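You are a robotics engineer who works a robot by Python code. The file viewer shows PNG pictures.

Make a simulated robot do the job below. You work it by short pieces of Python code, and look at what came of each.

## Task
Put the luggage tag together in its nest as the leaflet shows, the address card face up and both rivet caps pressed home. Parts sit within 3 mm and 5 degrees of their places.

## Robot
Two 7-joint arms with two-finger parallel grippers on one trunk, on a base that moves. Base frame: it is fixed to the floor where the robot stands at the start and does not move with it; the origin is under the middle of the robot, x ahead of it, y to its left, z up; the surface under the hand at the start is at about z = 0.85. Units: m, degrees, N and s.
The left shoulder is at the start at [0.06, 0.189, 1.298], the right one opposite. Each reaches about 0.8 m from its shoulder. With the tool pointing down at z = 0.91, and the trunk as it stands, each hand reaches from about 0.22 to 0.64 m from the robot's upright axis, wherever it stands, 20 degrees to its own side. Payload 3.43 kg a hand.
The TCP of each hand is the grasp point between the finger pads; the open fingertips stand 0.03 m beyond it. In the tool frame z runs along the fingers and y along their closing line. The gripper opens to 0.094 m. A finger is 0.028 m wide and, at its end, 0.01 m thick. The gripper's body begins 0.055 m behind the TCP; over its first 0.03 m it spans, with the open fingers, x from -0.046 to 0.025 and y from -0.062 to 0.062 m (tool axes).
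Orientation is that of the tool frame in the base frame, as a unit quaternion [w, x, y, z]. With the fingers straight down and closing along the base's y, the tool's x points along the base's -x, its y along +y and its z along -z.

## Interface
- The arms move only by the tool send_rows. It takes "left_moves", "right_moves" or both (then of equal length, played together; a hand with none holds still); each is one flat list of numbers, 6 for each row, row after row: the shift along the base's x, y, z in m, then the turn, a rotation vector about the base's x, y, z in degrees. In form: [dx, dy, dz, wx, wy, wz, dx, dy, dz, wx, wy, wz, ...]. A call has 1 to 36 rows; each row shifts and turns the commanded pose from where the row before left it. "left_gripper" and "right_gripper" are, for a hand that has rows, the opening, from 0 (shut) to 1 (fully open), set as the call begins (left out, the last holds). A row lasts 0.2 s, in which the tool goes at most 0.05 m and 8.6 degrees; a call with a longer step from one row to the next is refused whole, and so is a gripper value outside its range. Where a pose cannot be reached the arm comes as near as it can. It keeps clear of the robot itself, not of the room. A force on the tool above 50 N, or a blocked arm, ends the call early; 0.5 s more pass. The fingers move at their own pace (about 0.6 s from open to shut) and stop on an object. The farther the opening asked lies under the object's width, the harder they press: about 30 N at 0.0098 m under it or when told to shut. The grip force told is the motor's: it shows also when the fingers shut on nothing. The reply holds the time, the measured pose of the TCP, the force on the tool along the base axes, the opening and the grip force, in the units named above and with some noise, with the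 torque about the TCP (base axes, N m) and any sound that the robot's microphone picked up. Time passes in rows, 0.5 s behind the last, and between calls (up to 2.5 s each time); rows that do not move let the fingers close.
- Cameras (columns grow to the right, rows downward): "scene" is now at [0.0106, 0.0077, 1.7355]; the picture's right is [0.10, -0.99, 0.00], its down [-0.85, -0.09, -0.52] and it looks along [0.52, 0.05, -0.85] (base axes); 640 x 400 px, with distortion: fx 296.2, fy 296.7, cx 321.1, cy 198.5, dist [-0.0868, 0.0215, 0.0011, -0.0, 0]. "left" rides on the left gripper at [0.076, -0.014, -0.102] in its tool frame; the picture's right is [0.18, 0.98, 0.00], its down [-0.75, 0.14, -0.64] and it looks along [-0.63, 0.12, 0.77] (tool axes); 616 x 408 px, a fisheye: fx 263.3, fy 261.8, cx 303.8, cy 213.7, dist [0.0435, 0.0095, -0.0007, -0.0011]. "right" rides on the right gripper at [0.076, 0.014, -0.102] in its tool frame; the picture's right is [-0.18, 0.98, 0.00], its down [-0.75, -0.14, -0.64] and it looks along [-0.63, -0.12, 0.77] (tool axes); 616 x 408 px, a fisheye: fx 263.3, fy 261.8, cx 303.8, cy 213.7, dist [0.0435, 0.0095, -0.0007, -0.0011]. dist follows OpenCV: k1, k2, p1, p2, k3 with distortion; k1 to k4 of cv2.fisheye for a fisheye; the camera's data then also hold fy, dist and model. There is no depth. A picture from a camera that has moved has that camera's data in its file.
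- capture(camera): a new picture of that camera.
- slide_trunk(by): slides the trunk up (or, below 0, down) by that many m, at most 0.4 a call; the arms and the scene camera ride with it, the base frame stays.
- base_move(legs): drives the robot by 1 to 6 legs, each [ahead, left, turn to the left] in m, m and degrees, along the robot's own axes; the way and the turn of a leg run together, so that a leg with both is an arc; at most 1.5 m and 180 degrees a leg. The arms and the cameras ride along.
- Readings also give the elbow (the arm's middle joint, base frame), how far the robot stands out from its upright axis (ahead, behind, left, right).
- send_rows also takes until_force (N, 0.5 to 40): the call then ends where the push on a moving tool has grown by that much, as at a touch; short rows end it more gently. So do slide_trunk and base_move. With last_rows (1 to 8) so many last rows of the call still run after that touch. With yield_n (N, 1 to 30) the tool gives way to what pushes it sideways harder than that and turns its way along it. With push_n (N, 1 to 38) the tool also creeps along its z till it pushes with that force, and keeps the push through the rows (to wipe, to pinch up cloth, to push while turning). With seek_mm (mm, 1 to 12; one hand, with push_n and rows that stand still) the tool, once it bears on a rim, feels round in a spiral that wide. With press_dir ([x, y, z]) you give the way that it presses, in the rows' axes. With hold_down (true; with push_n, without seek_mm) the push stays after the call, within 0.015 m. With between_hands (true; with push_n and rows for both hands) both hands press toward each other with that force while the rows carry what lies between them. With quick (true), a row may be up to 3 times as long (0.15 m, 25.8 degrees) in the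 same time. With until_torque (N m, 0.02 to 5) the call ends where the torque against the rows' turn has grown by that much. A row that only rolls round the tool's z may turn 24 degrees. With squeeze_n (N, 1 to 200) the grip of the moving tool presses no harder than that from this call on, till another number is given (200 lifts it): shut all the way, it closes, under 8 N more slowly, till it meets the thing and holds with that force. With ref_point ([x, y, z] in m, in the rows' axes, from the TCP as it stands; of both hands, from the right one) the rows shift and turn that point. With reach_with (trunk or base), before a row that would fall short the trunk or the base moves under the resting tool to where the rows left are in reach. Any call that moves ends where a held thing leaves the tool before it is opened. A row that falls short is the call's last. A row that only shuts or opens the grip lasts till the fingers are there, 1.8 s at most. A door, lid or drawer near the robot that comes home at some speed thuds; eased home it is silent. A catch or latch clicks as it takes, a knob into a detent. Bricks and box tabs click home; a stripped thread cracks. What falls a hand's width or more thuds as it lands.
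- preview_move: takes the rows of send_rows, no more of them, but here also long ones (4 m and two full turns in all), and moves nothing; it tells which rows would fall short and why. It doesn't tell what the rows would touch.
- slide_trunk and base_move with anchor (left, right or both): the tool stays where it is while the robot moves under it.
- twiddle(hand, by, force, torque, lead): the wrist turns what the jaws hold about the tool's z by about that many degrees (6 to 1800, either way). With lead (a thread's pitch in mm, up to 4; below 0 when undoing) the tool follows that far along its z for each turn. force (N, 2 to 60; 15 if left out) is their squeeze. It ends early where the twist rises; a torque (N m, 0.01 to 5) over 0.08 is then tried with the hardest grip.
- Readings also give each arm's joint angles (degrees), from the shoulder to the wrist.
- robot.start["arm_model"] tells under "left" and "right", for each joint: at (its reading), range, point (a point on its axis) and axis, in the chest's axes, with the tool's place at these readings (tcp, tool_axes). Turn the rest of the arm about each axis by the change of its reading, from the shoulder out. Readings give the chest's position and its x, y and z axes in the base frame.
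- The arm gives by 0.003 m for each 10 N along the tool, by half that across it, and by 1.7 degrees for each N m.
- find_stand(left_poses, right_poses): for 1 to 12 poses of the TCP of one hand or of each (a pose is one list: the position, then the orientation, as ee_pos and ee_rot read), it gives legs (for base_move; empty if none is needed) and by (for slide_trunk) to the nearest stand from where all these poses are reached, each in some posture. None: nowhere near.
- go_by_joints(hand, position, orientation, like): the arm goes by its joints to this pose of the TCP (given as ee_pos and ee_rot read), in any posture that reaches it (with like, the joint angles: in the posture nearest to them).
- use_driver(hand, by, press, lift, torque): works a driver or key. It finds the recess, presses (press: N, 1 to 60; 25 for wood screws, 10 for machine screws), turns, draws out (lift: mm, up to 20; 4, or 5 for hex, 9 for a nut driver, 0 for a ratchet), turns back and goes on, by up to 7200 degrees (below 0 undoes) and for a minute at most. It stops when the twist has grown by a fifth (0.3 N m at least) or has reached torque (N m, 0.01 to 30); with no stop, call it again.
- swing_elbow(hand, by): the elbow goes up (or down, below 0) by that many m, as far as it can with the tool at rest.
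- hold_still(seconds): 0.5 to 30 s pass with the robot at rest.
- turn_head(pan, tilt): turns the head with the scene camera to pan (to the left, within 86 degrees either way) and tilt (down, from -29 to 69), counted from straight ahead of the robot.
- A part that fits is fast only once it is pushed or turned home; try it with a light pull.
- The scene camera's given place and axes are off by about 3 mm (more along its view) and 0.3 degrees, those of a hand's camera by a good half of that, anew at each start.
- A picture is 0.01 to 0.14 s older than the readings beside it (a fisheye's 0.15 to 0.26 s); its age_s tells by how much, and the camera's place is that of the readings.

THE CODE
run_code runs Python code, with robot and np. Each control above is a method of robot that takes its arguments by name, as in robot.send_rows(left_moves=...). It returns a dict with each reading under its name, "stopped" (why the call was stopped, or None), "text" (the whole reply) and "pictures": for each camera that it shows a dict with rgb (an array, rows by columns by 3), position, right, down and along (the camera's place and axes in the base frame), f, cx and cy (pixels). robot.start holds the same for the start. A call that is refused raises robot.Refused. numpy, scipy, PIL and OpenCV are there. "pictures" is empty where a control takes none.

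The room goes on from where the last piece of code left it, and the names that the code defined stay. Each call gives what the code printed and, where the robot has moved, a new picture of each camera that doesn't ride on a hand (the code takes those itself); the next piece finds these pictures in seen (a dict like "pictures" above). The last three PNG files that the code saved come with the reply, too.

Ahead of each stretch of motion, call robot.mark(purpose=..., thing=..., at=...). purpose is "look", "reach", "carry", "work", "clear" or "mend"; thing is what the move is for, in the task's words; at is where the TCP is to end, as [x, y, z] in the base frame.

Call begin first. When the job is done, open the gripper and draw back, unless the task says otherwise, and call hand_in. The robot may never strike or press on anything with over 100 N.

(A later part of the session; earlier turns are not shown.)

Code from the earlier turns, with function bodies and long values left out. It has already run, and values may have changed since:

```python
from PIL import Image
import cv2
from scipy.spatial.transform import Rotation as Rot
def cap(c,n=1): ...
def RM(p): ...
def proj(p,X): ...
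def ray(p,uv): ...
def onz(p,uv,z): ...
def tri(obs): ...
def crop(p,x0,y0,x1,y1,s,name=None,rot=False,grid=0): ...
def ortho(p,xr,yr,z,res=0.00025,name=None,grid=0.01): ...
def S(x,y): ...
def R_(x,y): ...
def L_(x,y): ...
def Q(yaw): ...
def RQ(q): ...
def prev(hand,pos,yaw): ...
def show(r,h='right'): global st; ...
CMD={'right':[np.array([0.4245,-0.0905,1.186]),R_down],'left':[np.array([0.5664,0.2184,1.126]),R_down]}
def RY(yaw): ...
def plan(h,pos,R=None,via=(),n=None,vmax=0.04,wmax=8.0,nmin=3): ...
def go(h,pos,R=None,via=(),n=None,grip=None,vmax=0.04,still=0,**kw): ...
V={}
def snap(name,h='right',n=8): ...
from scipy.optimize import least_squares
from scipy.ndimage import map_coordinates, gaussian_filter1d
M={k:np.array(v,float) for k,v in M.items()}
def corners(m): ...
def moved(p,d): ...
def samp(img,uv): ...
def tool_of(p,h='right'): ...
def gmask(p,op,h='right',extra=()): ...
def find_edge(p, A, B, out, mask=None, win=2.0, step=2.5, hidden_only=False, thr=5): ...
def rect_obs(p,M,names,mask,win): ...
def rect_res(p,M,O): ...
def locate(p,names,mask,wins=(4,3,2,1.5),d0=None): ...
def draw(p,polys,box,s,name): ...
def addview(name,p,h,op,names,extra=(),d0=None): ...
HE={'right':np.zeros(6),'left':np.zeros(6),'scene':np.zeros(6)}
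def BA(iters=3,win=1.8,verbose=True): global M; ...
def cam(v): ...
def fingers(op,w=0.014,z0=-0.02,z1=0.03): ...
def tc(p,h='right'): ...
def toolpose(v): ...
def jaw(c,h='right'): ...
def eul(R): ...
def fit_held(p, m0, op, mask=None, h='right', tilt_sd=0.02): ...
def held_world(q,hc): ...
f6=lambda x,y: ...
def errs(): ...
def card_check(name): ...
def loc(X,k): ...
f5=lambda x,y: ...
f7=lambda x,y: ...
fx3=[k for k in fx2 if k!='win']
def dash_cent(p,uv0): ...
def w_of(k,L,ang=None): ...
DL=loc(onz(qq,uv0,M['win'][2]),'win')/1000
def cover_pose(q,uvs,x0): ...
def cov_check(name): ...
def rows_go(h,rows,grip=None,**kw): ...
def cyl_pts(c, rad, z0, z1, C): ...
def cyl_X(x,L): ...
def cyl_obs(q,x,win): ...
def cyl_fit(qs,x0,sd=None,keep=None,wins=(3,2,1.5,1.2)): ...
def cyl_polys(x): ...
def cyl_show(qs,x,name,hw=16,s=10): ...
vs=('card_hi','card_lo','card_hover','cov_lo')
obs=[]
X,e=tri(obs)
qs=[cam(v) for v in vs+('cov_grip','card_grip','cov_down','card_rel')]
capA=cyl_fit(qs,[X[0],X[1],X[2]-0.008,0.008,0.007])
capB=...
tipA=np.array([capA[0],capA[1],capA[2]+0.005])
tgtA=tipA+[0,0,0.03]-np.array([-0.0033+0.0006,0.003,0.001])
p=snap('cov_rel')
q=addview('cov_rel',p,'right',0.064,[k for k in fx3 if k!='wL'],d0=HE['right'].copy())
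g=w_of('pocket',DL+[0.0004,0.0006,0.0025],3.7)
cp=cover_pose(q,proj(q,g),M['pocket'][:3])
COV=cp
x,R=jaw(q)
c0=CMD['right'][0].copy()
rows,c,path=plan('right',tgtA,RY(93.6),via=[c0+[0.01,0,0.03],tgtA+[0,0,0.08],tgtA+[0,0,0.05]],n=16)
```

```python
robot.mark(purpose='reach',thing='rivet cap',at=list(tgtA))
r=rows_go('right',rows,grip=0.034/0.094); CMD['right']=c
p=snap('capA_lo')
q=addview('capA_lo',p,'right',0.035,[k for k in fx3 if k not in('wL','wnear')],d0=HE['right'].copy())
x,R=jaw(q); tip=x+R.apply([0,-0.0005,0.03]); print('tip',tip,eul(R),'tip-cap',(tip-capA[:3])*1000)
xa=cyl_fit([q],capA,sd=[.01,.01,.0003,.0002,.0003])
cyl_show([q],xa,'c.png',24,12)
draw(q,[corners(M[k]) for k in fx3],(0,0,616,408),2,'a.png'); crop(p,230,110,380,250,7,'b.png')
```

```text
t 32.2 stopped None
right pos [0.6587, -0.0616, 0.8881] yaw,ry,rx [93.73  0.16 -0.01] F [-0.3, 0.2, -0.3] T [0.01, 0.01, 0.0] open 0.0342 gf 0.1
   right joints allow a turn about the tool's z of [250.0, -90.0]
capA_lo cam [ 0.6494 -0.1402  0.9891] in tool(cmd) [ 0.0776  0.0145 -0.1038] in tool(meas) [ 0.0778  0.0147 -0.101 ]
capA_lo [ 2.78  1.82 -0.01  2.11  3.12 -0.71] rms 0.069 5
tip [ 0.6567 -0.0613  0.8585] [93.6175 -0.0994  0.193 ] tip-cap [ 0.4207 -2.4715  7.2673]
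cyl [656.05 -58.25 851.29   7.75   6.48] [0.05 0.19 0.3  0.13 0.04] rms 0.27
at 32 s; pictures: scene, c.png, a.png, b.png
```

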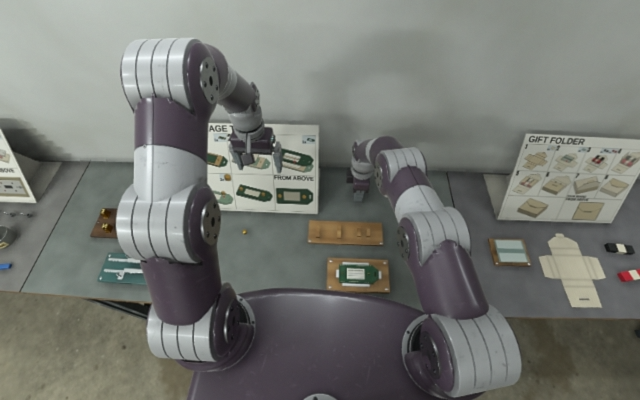

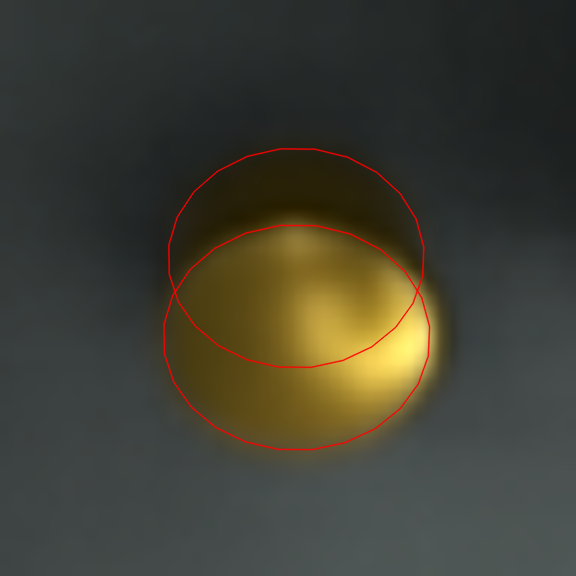

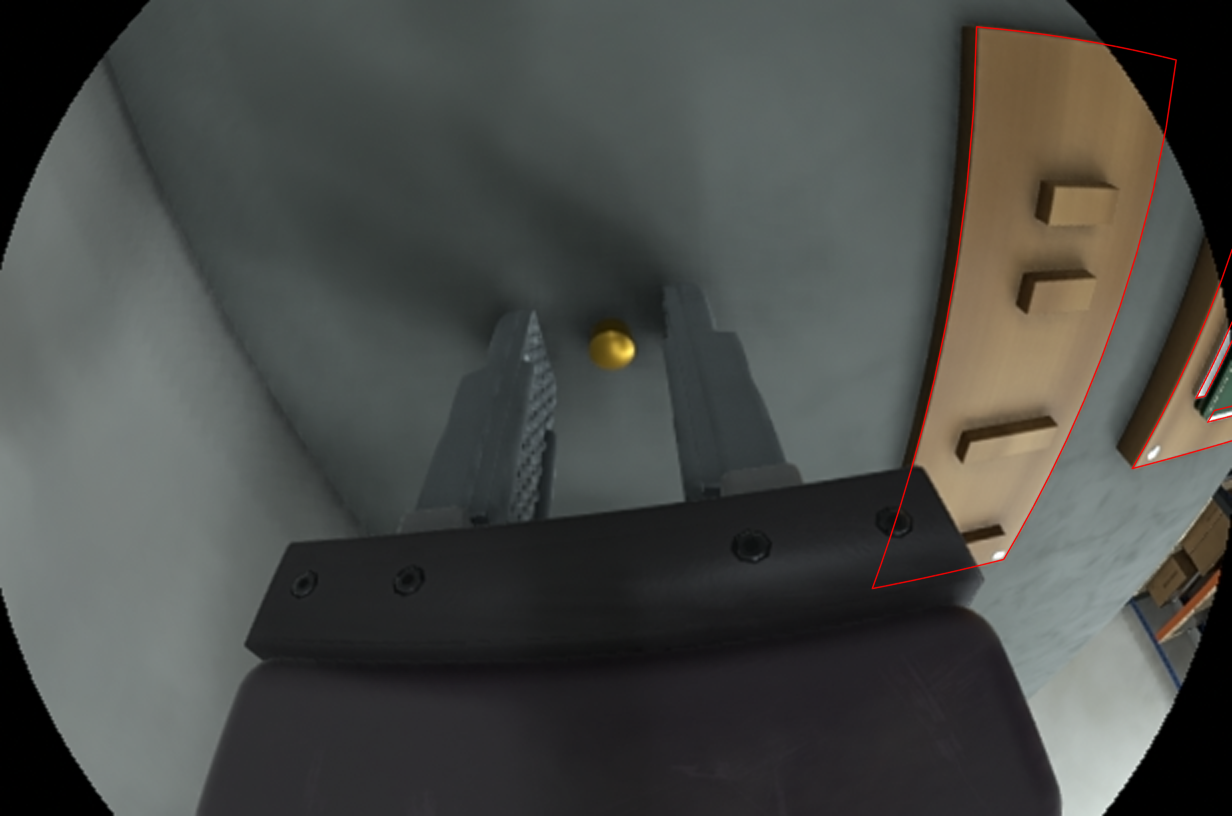

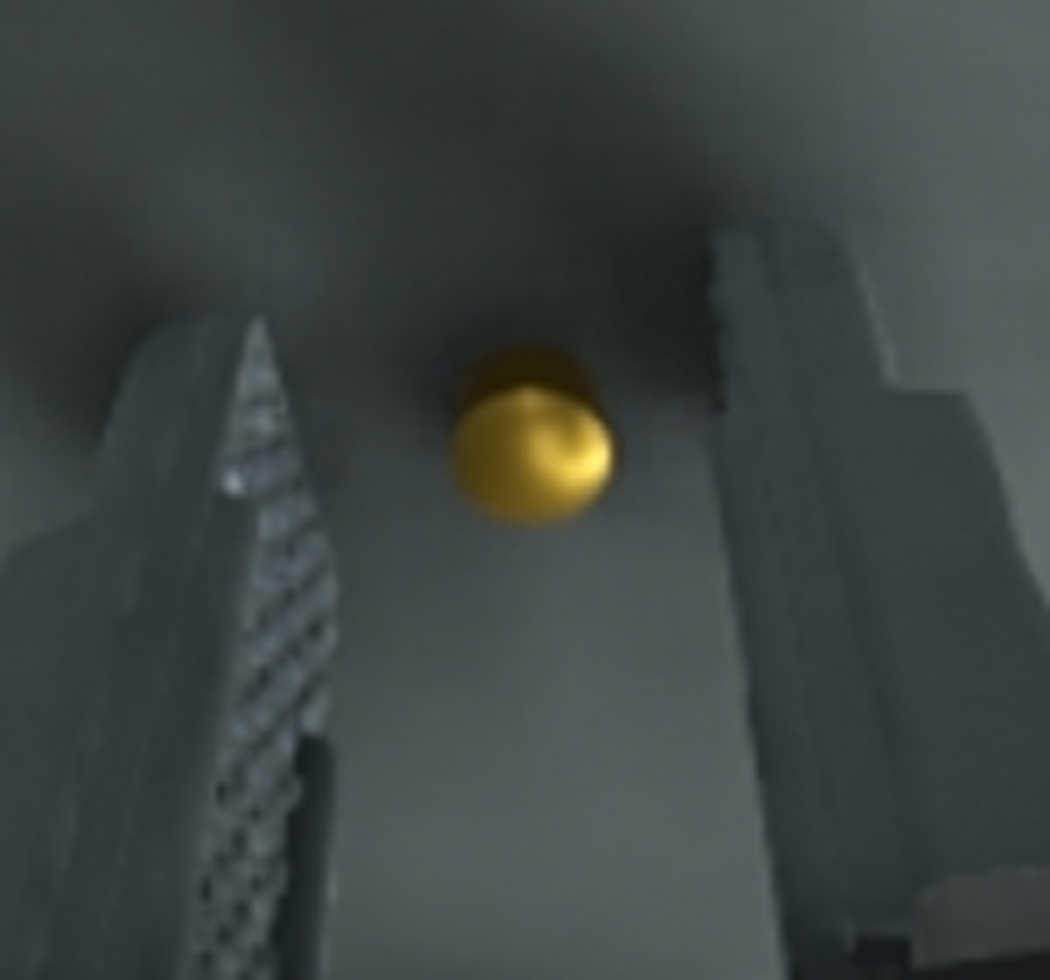

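```python
tgt=CMD['right'][0]+[-0.0005,0.0026,-0.0054]
robot.mark(purpose='reach',thing='rivet cap',at=list(tgt))
r=go('right',tgt,n=2)
p=snap('capA_lo2')
nA=[k for k in fx3 if k not in('wL','wnear')]
q=addview('capA_lo2',p,'right',0.035,nA,d0=HE['right'].copy())
x,R=jaw(q); tip=x+R.apply([0,-0.0005,0.03]); e=(tip-capA[:3])*1000; print('tip',tip,eul(R),'tip-cap',e)
xa=cyl_fit([q],capA,sd=[.01,.01,.0003,.0002,.0003])
if 0.6<e[2]<2.7 and abs(e[0])<1.2 and abs(e[1])<2:
    r=rows_go('right',[[0,0,0]],grip=0,squeeze_n=30)
    p=snap('capA_grip')
    q=addview('capA_grip',p,'right',0.013,nA,d0=HE['right'].copy())
    x,R=jaw(q); tip=x+R.apply([0,-0.0005,0.03]); e=(tip-capA[:3])*1000; print('tip',tip,eul(R),'tip-cap',e)
crop(p,230,110,380,250,7,'b.png')
```

```text
t 32.8 stopped None
right pos [0.6574, -0.0594, 0.8806] yaw,ry,rx [93.73  0.16 -0.01] F [-0.7, 0.2, 0.4] T [-0.01, 0.0, 0.01] open 0.0342 gf 0.1
   right joints allow a turn about the tool's z of [250.0, -90.0]
capA_lo2 cam [ 0.6481 -0.135   0.9835] in tool(cmd) [ 0.075   0.0151 -0.1036] in tool(meas) [ 0.0748  0.0145 -0.1029]
capA_lo2 [ 1.64  0.47 -2.16  2.49  2.97 -0.07] rms 0.085 5
tip [ 0.6561 -0.0588  0.8536] [93.6442 -0.0276  0.1137] tip-cap [-0.2384  0.0193  2.3379]
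cyl [655.74 -58.42 851.29   7.72   6.47] [0.05 0.19 0.3  0.12 0.04] rms 0.26
t 33.4 stopped None
right pos [0.6577, -0.0589, 0.8804] yaw,ry,rx [93.73  0.25  0.07] F [0.0, -0.2, 0.2] T [0.02, -0.01, -0.01] open 0.0121 gf 30.1
   left_mean force [-0.16, -0.14, 0.34]
   right_mean force [0.1, 0.17, -0.19]
   right joints allow a turn about the tool's z of [250.0, -90.0]
capA_grip cam [ 0.6485 -0.1345  0.9833] in tool(cmd) [ 0.0745  0.0147 -0.1034] in tool(meas) [ 0.0747  0.0145 -0.103 ]
capA_grip [ 2.3   0.48 -0.06  2.46  2.67  0.24] rms 0.079 5
tip [ 0.6558 -0.0569  0.8518] [93.6735  0.0335  0.0799] tip-cap [-0.515   1.8742  0.4789]
at 33 s; pictures: scene, b.png
```

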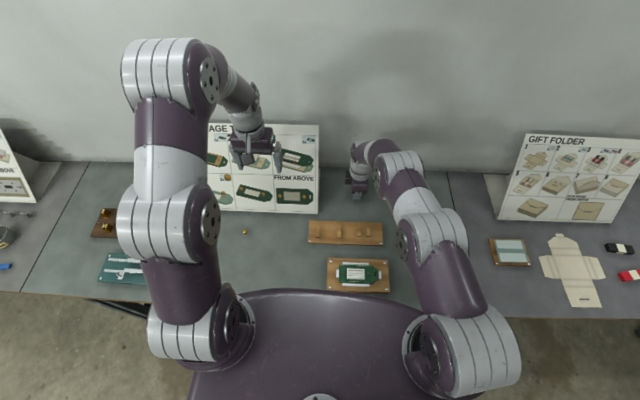

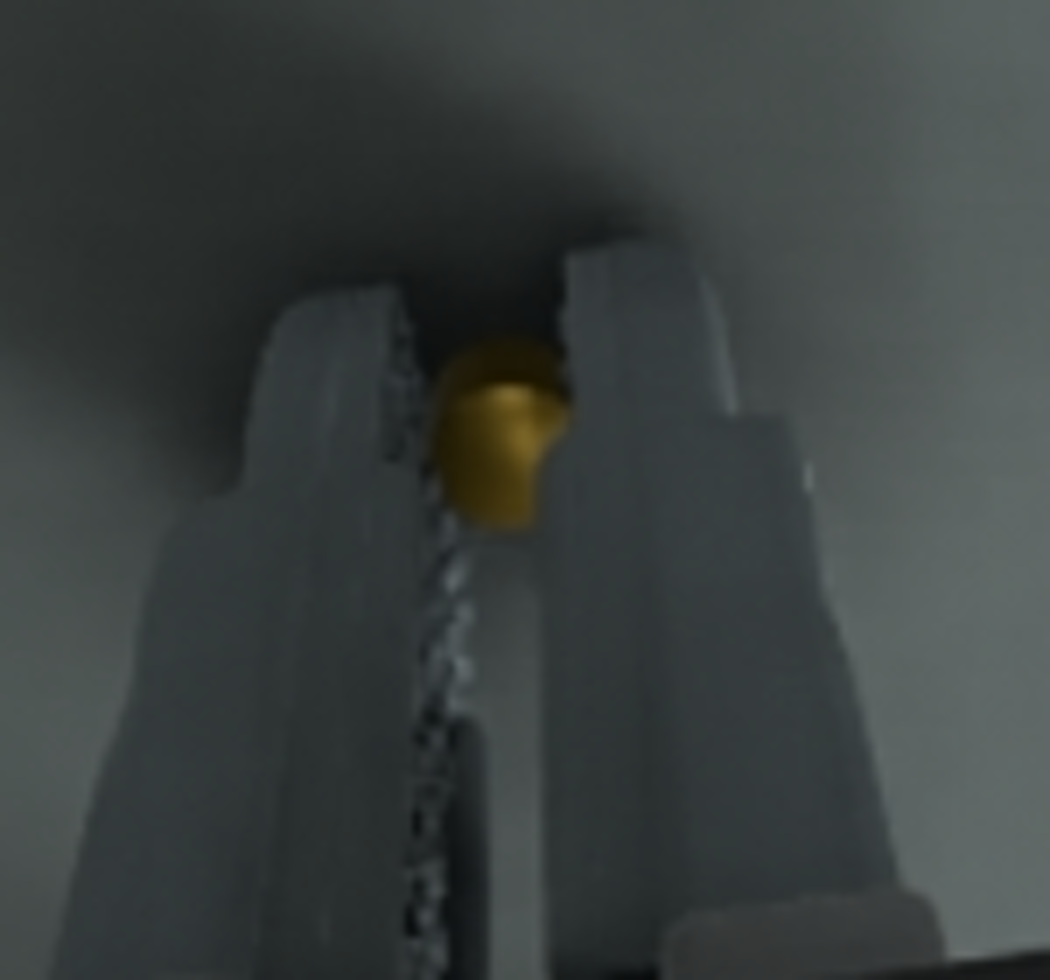

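```python
ortho(cam('cov_down'),(0.46,0.56),(-0.16,0.1),0.8665,0.0002,'a.png',0.01)
ortho(cam('capA_lo2'),(0.46,0.56),(-0.16,0.1),0.8665,0.0002,'b.png',0.01)
a=cv2.cvtColor(V['capA_lo2']['rgb'],cv2.COLOR_RGB2GRAY); b=cv2.cvtColor(V['capA_grip']['rgb'],cv2.COLOR_RGB2GRAY)
pt=np.array([[525,110],[516,152],[484,227],[482,15],[499,277],[566,232],[577,226],[548,136],[525,92]],np.float32).reshape(-1,1,2)
p2,s_,e_=cv2.calcOpticalFlowPyrLK(a,b,pt,None,winSize=(15,15),maxLevel=1); print((p2-pt)[:,0])
```

```text
[[ 2.2023 -1.9689]
 [ 1.9803 -1.0361]
 [ 1.4103 -0.0989]
 [ 1.5031 -3.3665]
 [ 1.046   0.4322]
 [ 1.6919 -0.0153]
 [ 1.8215 -0.1827]
 [ 2.181  -1.3881]
 [ 2.207  -2.1445]]
at 33 s; pictures: a.png, b.png
```

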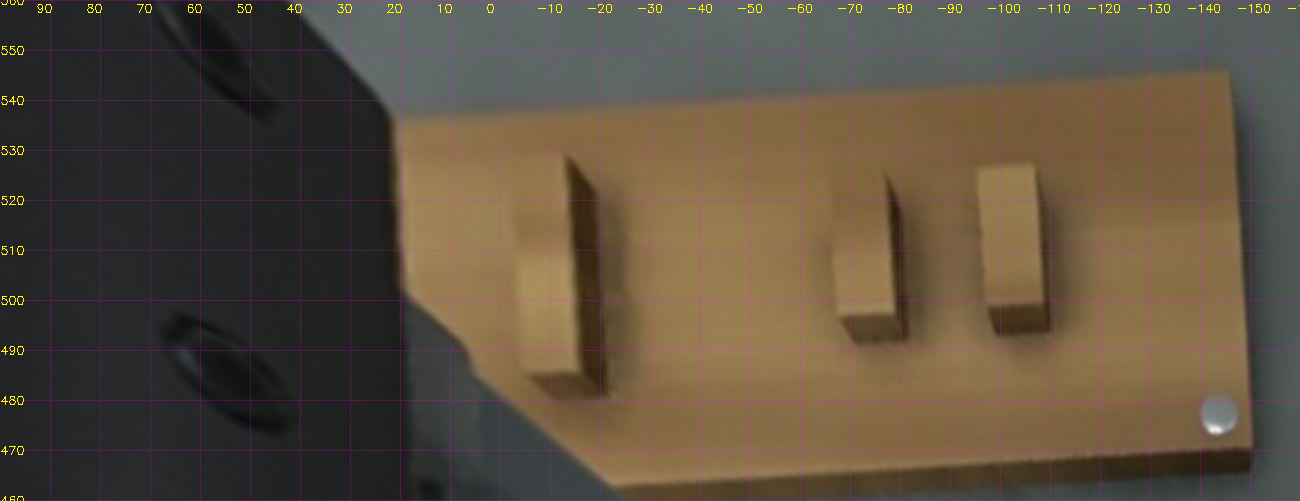

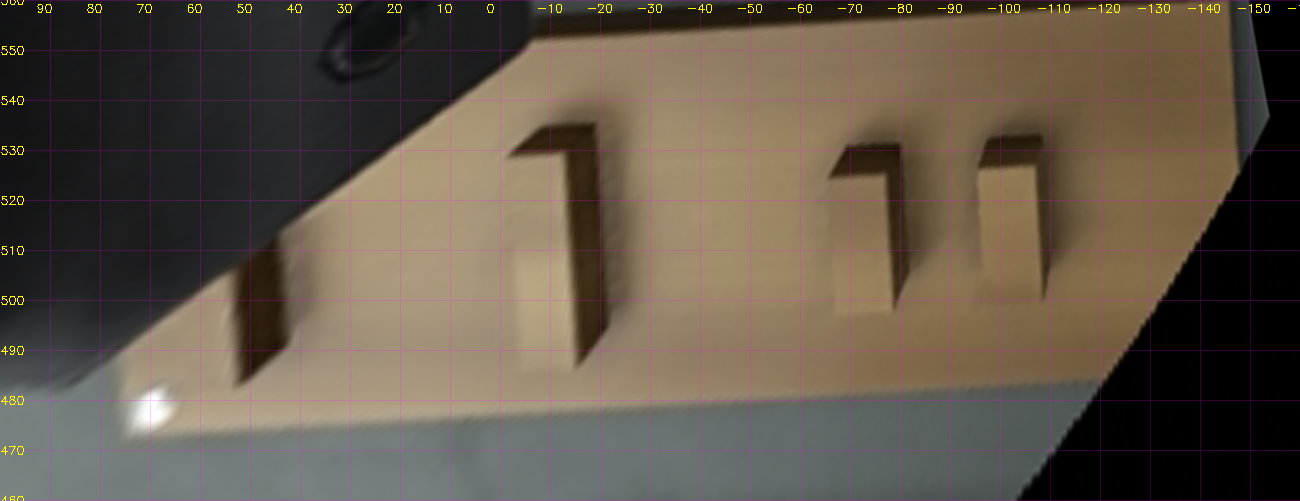

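```python
p=snap('capA_grip2')
b2=cv2.cvtColor(p['rgb'],cv2.COLOR_RGB2GRAY)
p3,s_,e_=cv2.calcOpticalFlowPyrLK(b,b2,p2,None,winSize=(15,15),maxLevel=1); print((p3-p2)[:,0])
q=addview('capA_grip2',p,'right',0.013,nA,d0=HE['right'].copy())
x,R=jaw(q); tip=x+R.apply([0,-0.0005,0.03]); e=(tip-capA[:3])*1000; print('tip',tip,eul(R),'tip-cap',e)
q['rgb']=np.clip(q['rgb']*2.,0,255).astype(np.uint8)
keepR=lambda L,uv:(uv[:,0]<305)|((uv[:,1]<169)&(uv[:,0]<309))
xa=cyl_fit([q],np.r_[capA[:4],0.0065],sd=[.01,.01,.0001,.0002,.0001],keep=keepR)
cyl_show([q],xa,'c.png',24,12)
capA_t=R.inv().apply(xa[:3]-x); print('cap bottom in jaw',capA_t*1000)
POST={s:w_of('pocket',[0.00012,s*0.039,0.0095],M['board'][3]) for s in(-1,1)}
ims=[]
for v in ('card_rel','cov_down','cov_rel'):
    row=[]
    for s in (-1,1):
        qq=cam(v); qq['rgb']=np.clip(qq['rgb']*1.6,0,255).astype(np.uint8)
        u=proj(qq,POST[s]).round().astype(int); xx=np.r_[POST[s]-[0,0,0.0095 if v=='card_rel' else 0.0065],0.0075 if v=='card_rel' else 0.0045,0.002]
        draw(qq,cyl_polys(xx)+cyl_polys(np.r_[POST[s],0,0.0002]),(u[0]-10,u[1]-12,u[0]+10,u[1]+8),20,'t.png'); row.append(np.array(Image.open('t.png')))
    ims.append(np.vstack(row))
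Image.fromarray(np.hstack(ims)).save('t.png'); print(POST)
```

```text
capA_grip2 cam [ 0.6485 -0.1345  0.9833] in tool(cmd) [ 0.0745  0.0147 -0.1034] in tool(meas) [ 0.0747  0.0145 -0.103 ]
[[-0.0259 -0.2184]
 [-0.0009 -0.188 ]
 [ 0.0257 -0.1686]
 [ 0.2679  0.1751]
 [-0.022  -0.0269]
 [-0.0176 -0.1989]
 [-0.0807  0.0254]
 [-0.3597 -0.0583]
 [-0.0219  0.2573]]
capA_grip2 [ 2.33  0.46 -0.07  2.5   2.77  0.14] rms 0.078 5
tip [ 0.6558 -0.057   0.8518] [93.6653  0.0326  0.082 ] tip-cap [-0.5335  1.8538  0.4741]
cyl [656.03 -58.4  851.29   8.2    6.53] [0.11 0.12 0.1  0.19 0.06] rms 0.34
cap bottom in jaw [ 1.4544 -0.6828 30.4676]
{-1: array([ 0.3736, -0.1063,  0.8812]), 1: array([ 0.3688, -0.0284,  0.8812])}
at 33 s; pictures: t.png, c.png, t.png
```

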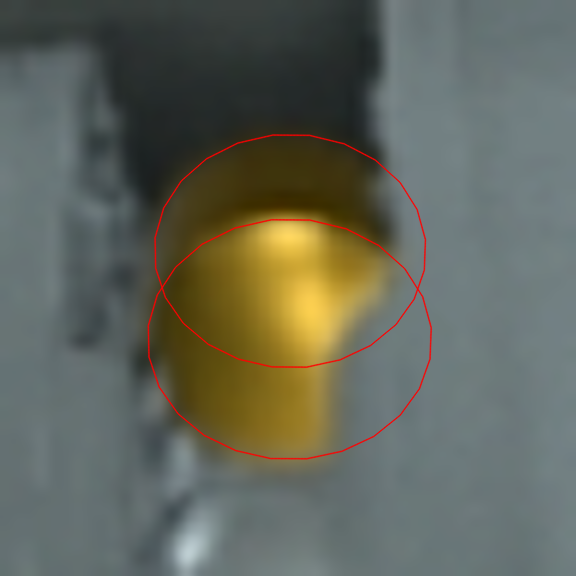

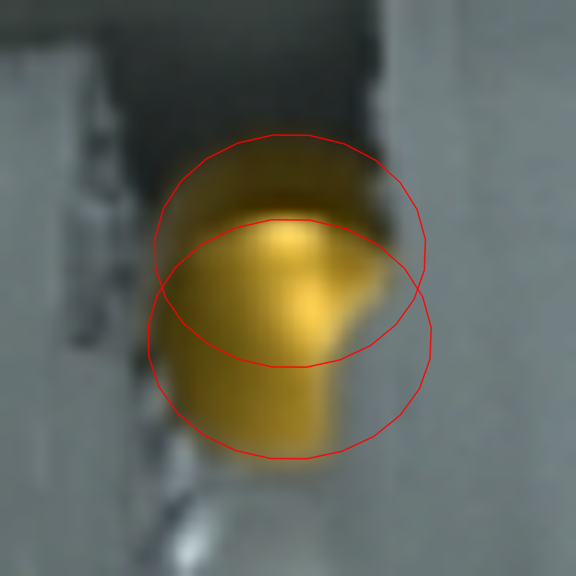

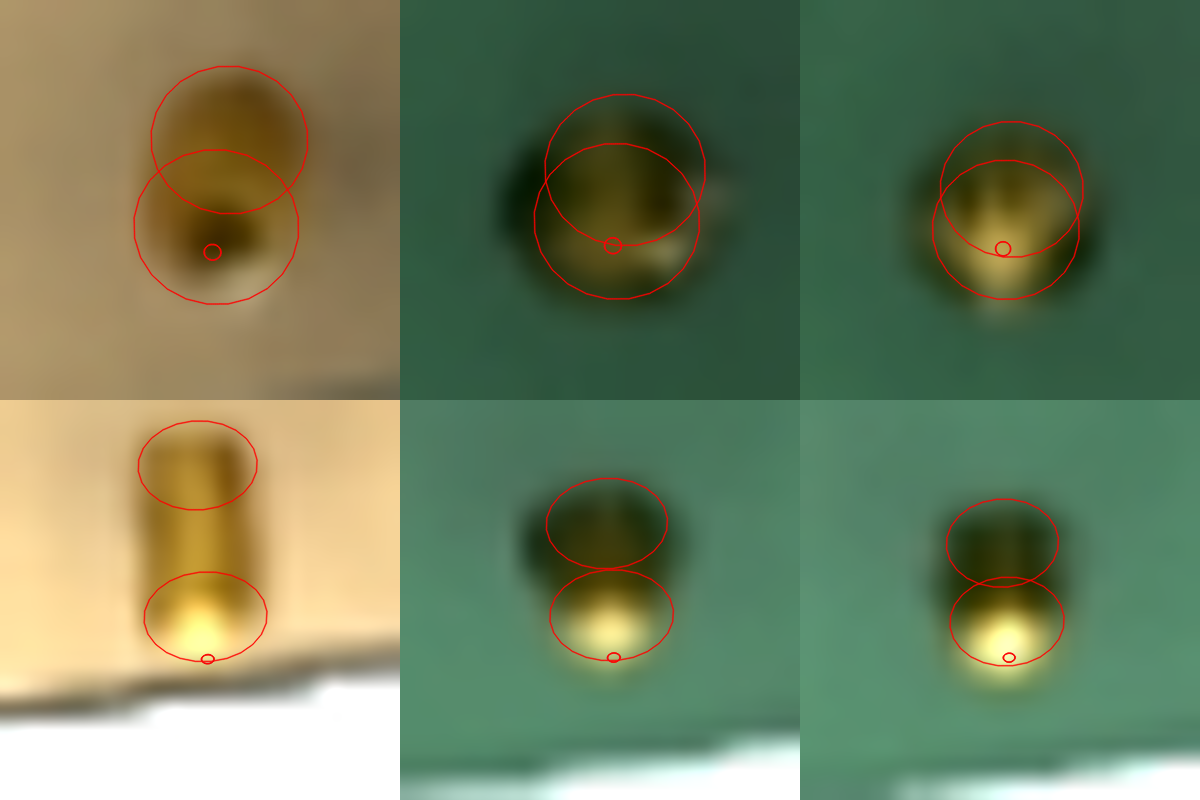

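```python
for s in POST: POST[s]=POST[s]+[0,0.0002,0]
capA_t=np.array([0.0016,-0.0006,0.0305])
c0=CMD['right'][0].copy(); Rr=CMD['right'][1]
tgt=POST[-1]+[0,0,0.003]-Rr.apply(capA_t)-np.array([-0.0031,0.0013,0.0002])
via=[c0+[0,0,0.05],c0+[0,0,0.09],tgt+[0,0,0.035]]
rows,c,path=plan('right',tgt,via=via,n=17); print(path[:,[0,2]].T)
pv=robot.preview_move(right_moves=[float(x) for x in rows.ravel()])['text']; print(pv)
assert 'every row is in reach' in pv
robot.mark(purpose='carry',thing='rivet cap',at=list(tgt))
r=go('right',tgt,via=via,n=17,still=3)
DW=COV[0]+Rot.from_rotvec(COV[1],degrees=True).apply(DL)
def nest_loc(name,h,op,names=None):
    p=snap(name,h); names=names or [k for k in fx3 if k!='wL']
    return addview(name,p,h,op,names,d0=HE[h].copy())
def cap_check(name,h,ct,s,op=0.013):
    q=nest_loc(name,h,op); x,R=jaw(q); w=x+R.apply(ct); print('cap bottom-post tip',(w-POST[s])*1000,eul(R),'over cover',(w[2]-COV[0][2])*1000)
    draw(q,[corners(M[k]) for k in fx3],(0,0,616,408),2,'a.png')
    q2=dict(q); q2['rgb']=np.clip(q['rgb']*1.5,0,255).astype(np.uint8)
    draw(q2,cyl_polys(np.r_[w,0.008,0.0065]),(235,110,375,240),8,'b.png')
    return w-POST[s]
e=cap_check('capA_hover','right',capA_t,-1)
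```

```text
[[0.6585 0.6585 0.6582 0.6555 0.645  0.6258 0.6016 0.5747 0.5463 0.5175
  0.489  0.4619 0.4369 0.4149 0.3968 0.3836 0.3768 0.376 ]
 [0.8799 0.8832 0.8926 0.9069 0.9226 0.9341 0.9413 0.9453 0.9471 0.9471
  0.9457 0.9431 0.9395 0.935  0.9298 0.9239 0.9177 0.9145]]
every row is in reach
t 37.5 stopped None
right pos [0.3741, -0.1061, 0.9165] yaw,ry,rx [93.73  0.16 -0.01] F [-0.3, -0.8, -1.1] T [0.0, 0.0, 0.01] open 0.0121 gf 29.8
   left_mean force [-0.07, 0.04, 0.0]
   right_mean force [-0.06, -0.07, -0.09]
   right joints allow a turn about the tool's z of [240.0, -90.0]
capA_hover cam [ 0.3646 -0.1833  1.0206] in tool(cmd) [ 0.0766  0.0162 -0.1061] in tool(meas) [ 0.0764  0.0148 -0.1041]
capA_hover [ 1.05  0.98  2.7   1.38 -0.92 -0.85] rms 0.109 13
cap bottom-post tip [-0.5534  0.6945  5.5066] [93.7571  0.2361  0.066 ] over cover 11.794458289731914
at 38 s; pictures: scene, a.png, b.png
```

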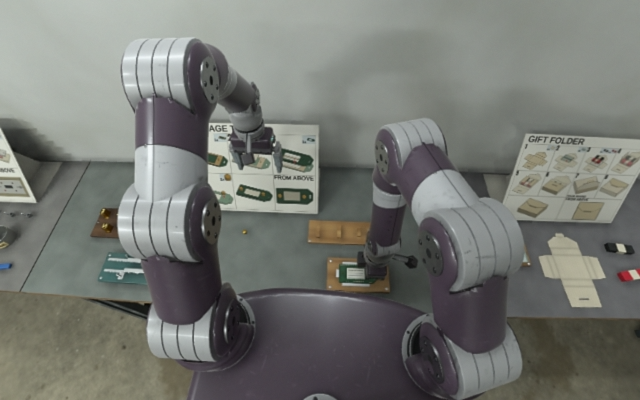

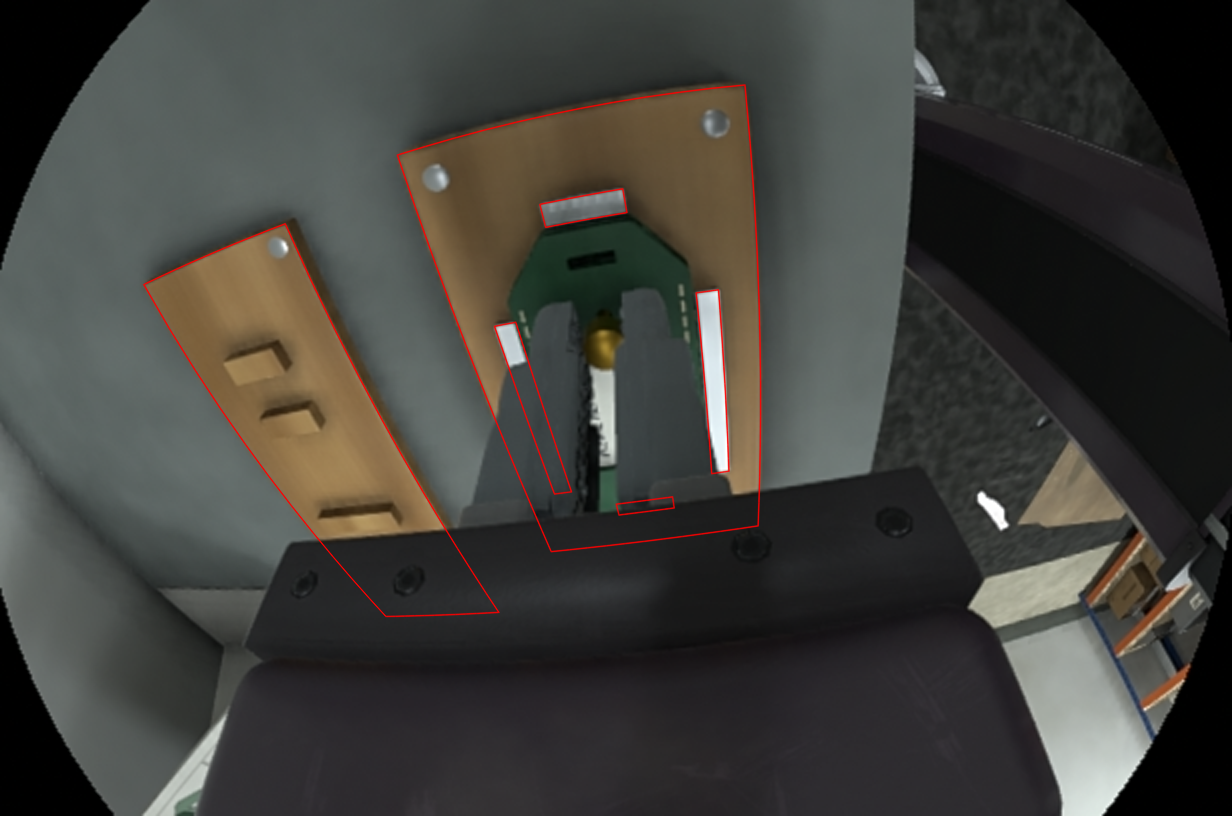

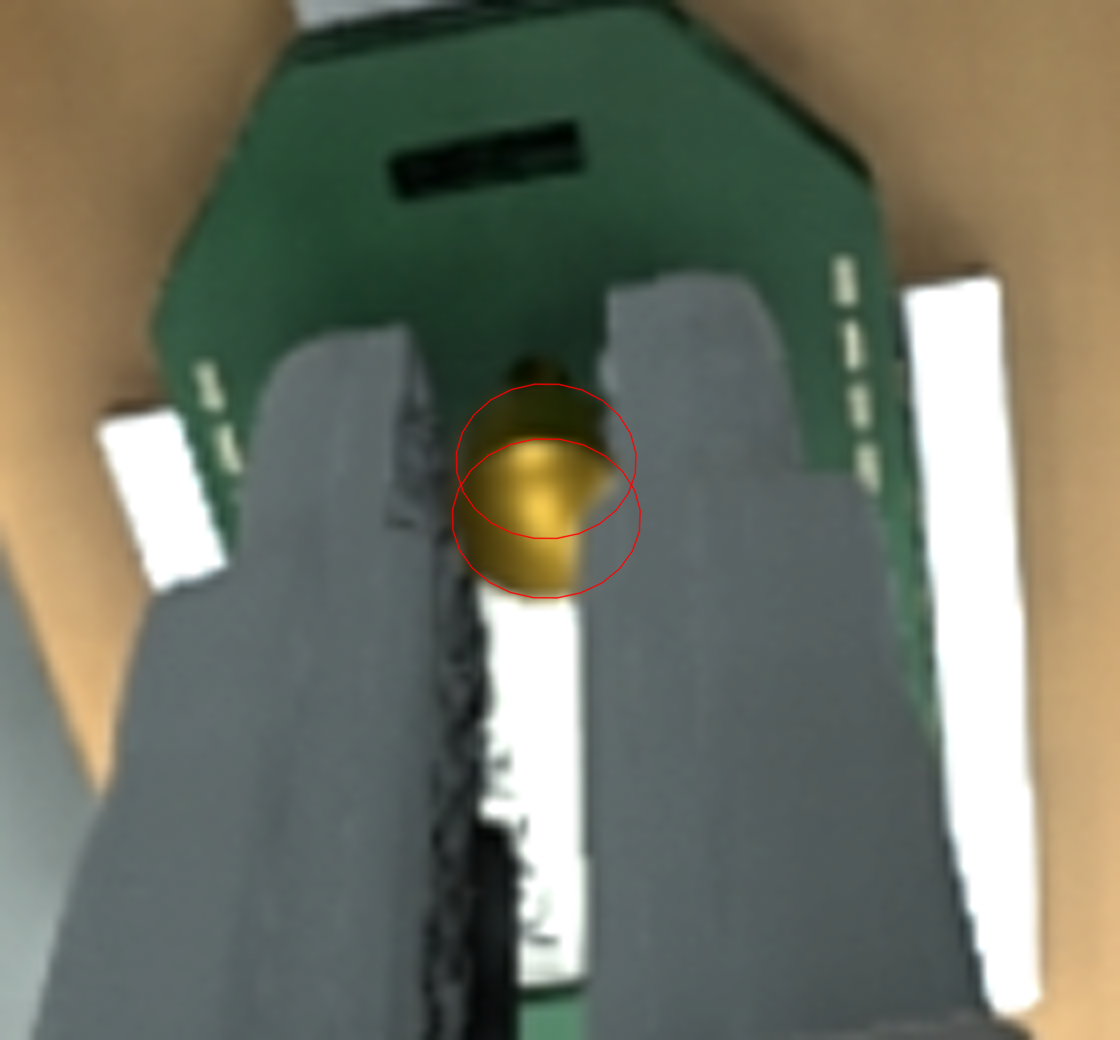

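```python
rows=[[0.0004,-0.0005,-0.002],[0.0001,-0.0002,-0.002],[0,0,-0.0016],[0,0,0],[0,0,0]]
robot.mark(purpose='carry',thing='rivet cap',at=list(CMD['right'][0]+np.sum(rows,0)))
r=rows_go('right',rows,until_force=3)
e=cap_check('capA_tip','right',capA_t,-1)
```

```text
t 38.7 stopped None
right pos [0.3737, -0.1074, 0.9099] yaw,ry,rx [93.73  0.16 -0.01] F [0.4, 0.3, 0.0] T [0.0, -0.01, -0.02] open 0.0121 gf 29.7
   left_mean force [0.19, 0.0, -0.45]
   right_mean force [-0.26, -0.36, -0.03]
   right joints allow a turn about the tool's z of [240.0, -90.0]
capA_tip cam [ 0.3664 -0.1833  1.013 ] in tool(cmd) [ 0.076   0.0149 -0.1041] in tool(meas) [ 0.0753  0.0125 -0.1031]
capA_tip [ 1.93  0.93  1.49  0.36 -0.62  0.43] rms 0.099 9
cap bottom-post tip [ 0.4695 -0.2357 -1.3103] [93.6996  0.1837 -0.0279] over cover 4.977535612999406
at 39 s; pictures: scene, a.png, b.png
```

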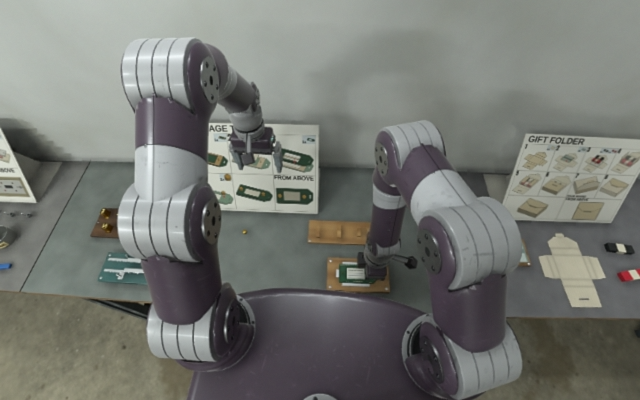

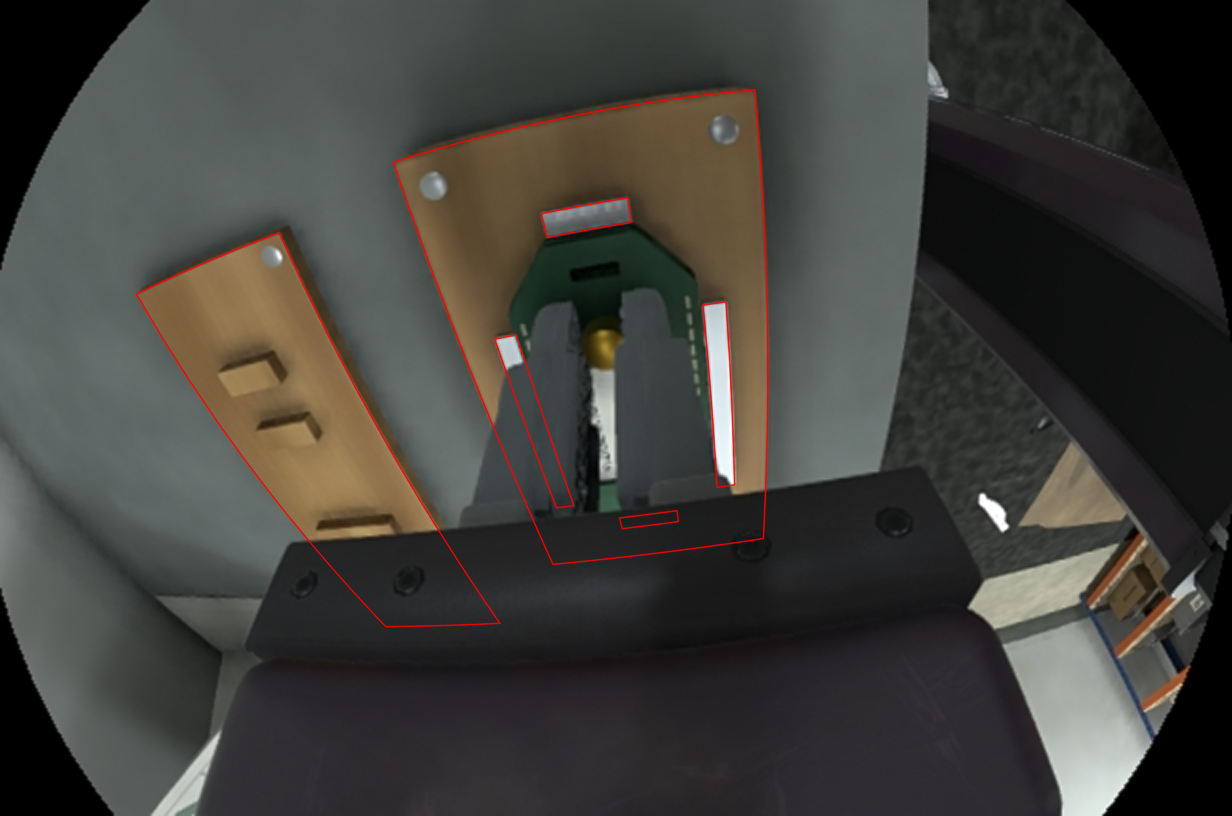

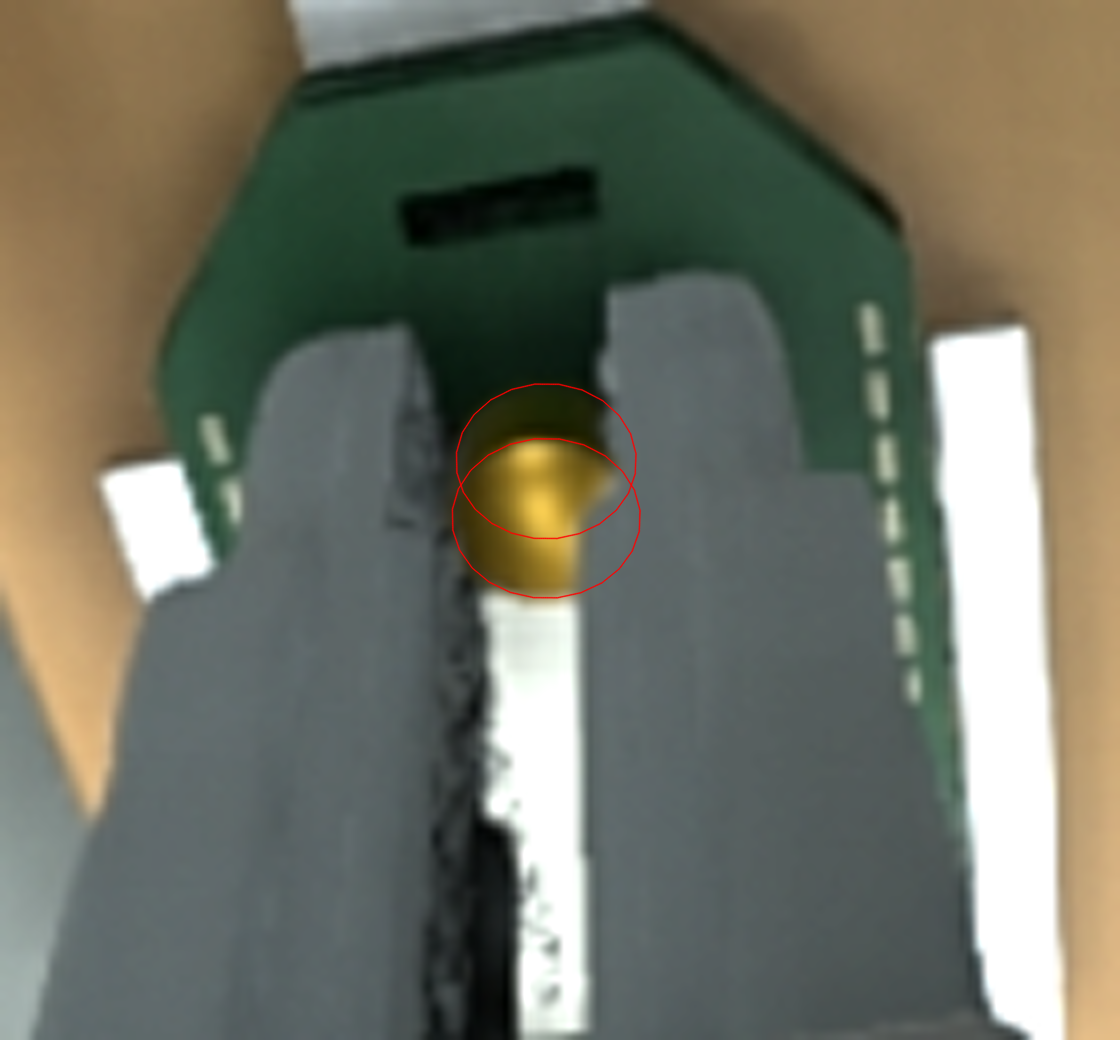

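```python
rows=[[-0.00025,0.0001,-0.0008]]+[[0,0,-0.001]]*7
robot.mark(purpose='work',thing='rivet cap',at=list(CMD['right'][0]+[0,0,-0.005]))
r=rows_go('right',rows,until_force=7); print(r['text'][-400:])
e=cap_check('capA_in','right',capA_t,-1)
```

```text
t 40.2 stopped stopped in row 5 (right hand): the force on the tool changed by as much as was asked; the commanded pose now lies on the row's line, as far along as the tool got
right pos [0.3751, -0.1067, 0.9083] yaw,ry,rx [93.73  0.16 -0.01] F [0.3, -0.5, -0.4] T [-0.01, 0.0, 0.03] open 0.0121 gf 30.1
   right joints allow a turn about the tool's z of [240.0, -90.0]
   stopped in row 5 (right hand) the force on the tool changed by as much as was asked; the commanded pose now lies on the row's line, as far along as the tool got
87, 0.12]
robot x, y, heading: [0.0858, 0.0029, 0.1]
stands out: [0.527, 0.232, 0.28, 0.272]
chest position: [0.0874, 0.0007, 1.297]
chest axes: [[1.0, 0.0, -0.0018], [0.0, 1.0, -0.0004], [0.0018, 0.0004, 1.0]]
head pan, tilt: [5.9, 58.5]
stopped in row 5 (right hand): the force on the tool changed by as much as was asked; the commanded pose now lies on the row's line, as far along as the tool got
capA_in cam [ 0.3665 -0.1832  1.0122] in tool(cmd) [ 0.076   0.0145 -0.1111] in tool(meas) [ 0.0758  0.0138 -0.1039]
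capA_in [ 0.74  0.07  1.51  2.98  0.3  -1.57] rms 0.135 9
cap bottom-post tip [ 1.3832 -0.4949 -2.4559] [93.7953  0.252   0.1512] over cover 3.8319755451097226
at 40 s; pictures: scene, a.png, b.png
```

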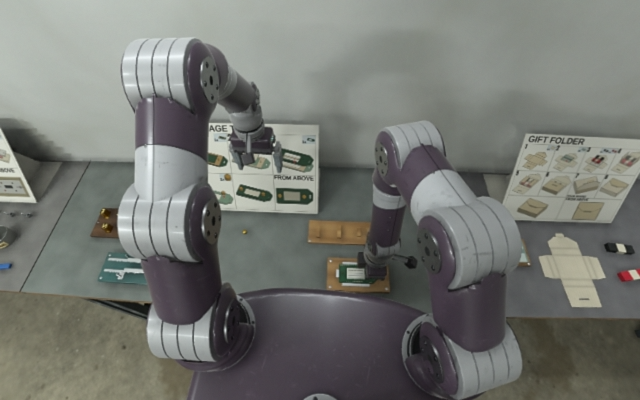

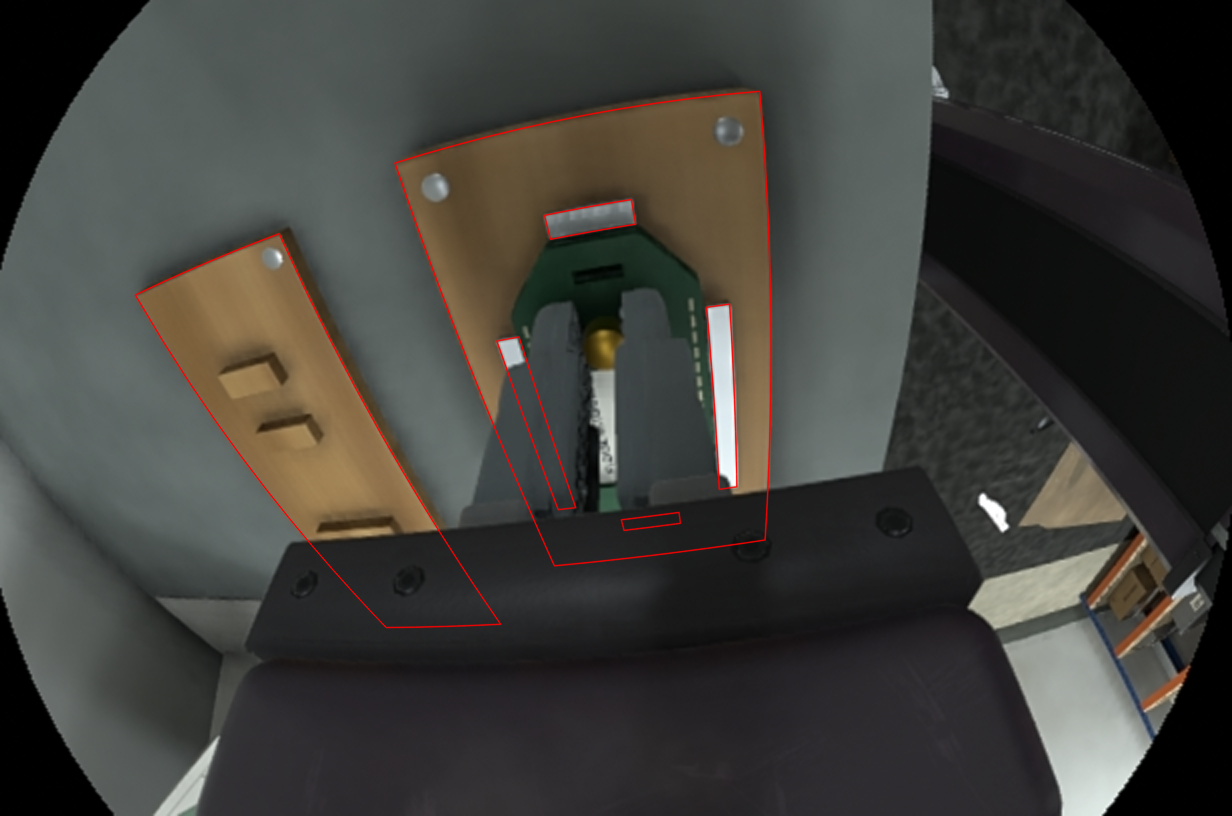

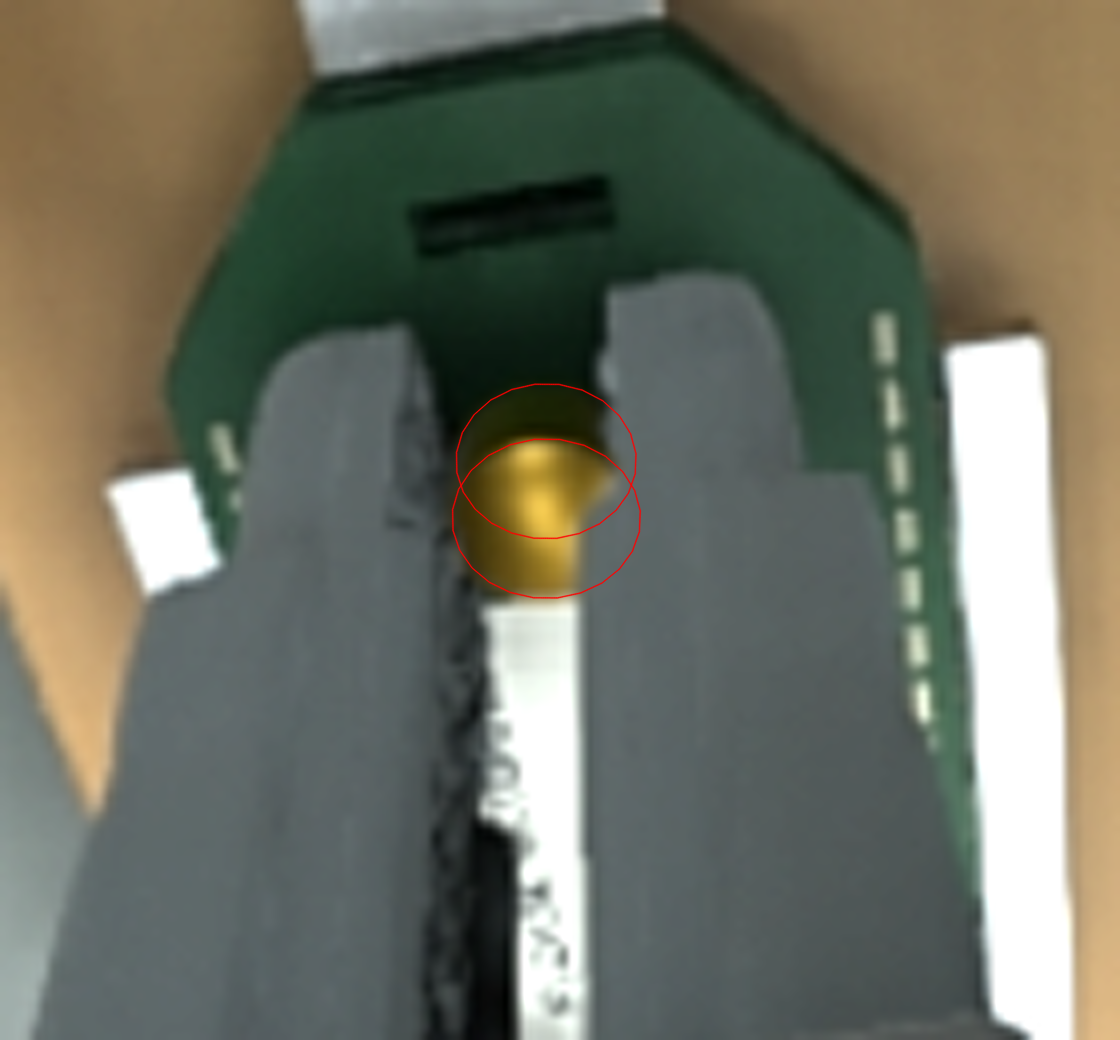

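```python
CMD['right'][0][2]+=0.0067
rows=[[-0.0011,0.0004,-0.0003],[0,0,0]]
robot.mark(purpose='work',thing='rivet cap',at=list(CMD['right'][0]+[-0.0011,0.0004,-0.0038]))
r=rows_go('right',rows)
e=cap_check('capA_in2','right',capA_t,-1)
ims=[ortho(cam(v),(0.335,0.415),(-0.15,-0.10),0.8735,0.000125,None,0) for v in('capA_hover','capA_in','capA_in2')]
Image.fromarray(np.clip(np.hstack(ims)*1.8,0,255).astype(np.uint8)).save('a.png')
```

```text
t 40.6 stopped None
right pos [0.3751, -0.1064, 0.9083] yaw,ry,rx [93.73  0.25  0.07] F [0.2, 0.1, 0.4] T [-0.02, 0.02, -0.02] open 0.0121 gf 30.1
   right joints allow a turn about the tool's z of [240.0, -90.0]
capA_in2 cam [ 0.3661 -0.1831  1.0107] in tool(cmd) [ 0.0764  0.0138 -0.1032] in tool(meas) [ 0.0758  0.0144 -0.1025]
capA_in2 [ 1.64  1.05  0.86 -0.43 -2.18 -0.63] rms 0.12 9
cap bottom-post tip [ 0.3247 -0.2794 -3.0003] [93.7635  0.1902  0.0134] over cover 3.2875183636986716
at 41 s; pictures: scene, b.png, a.png
```

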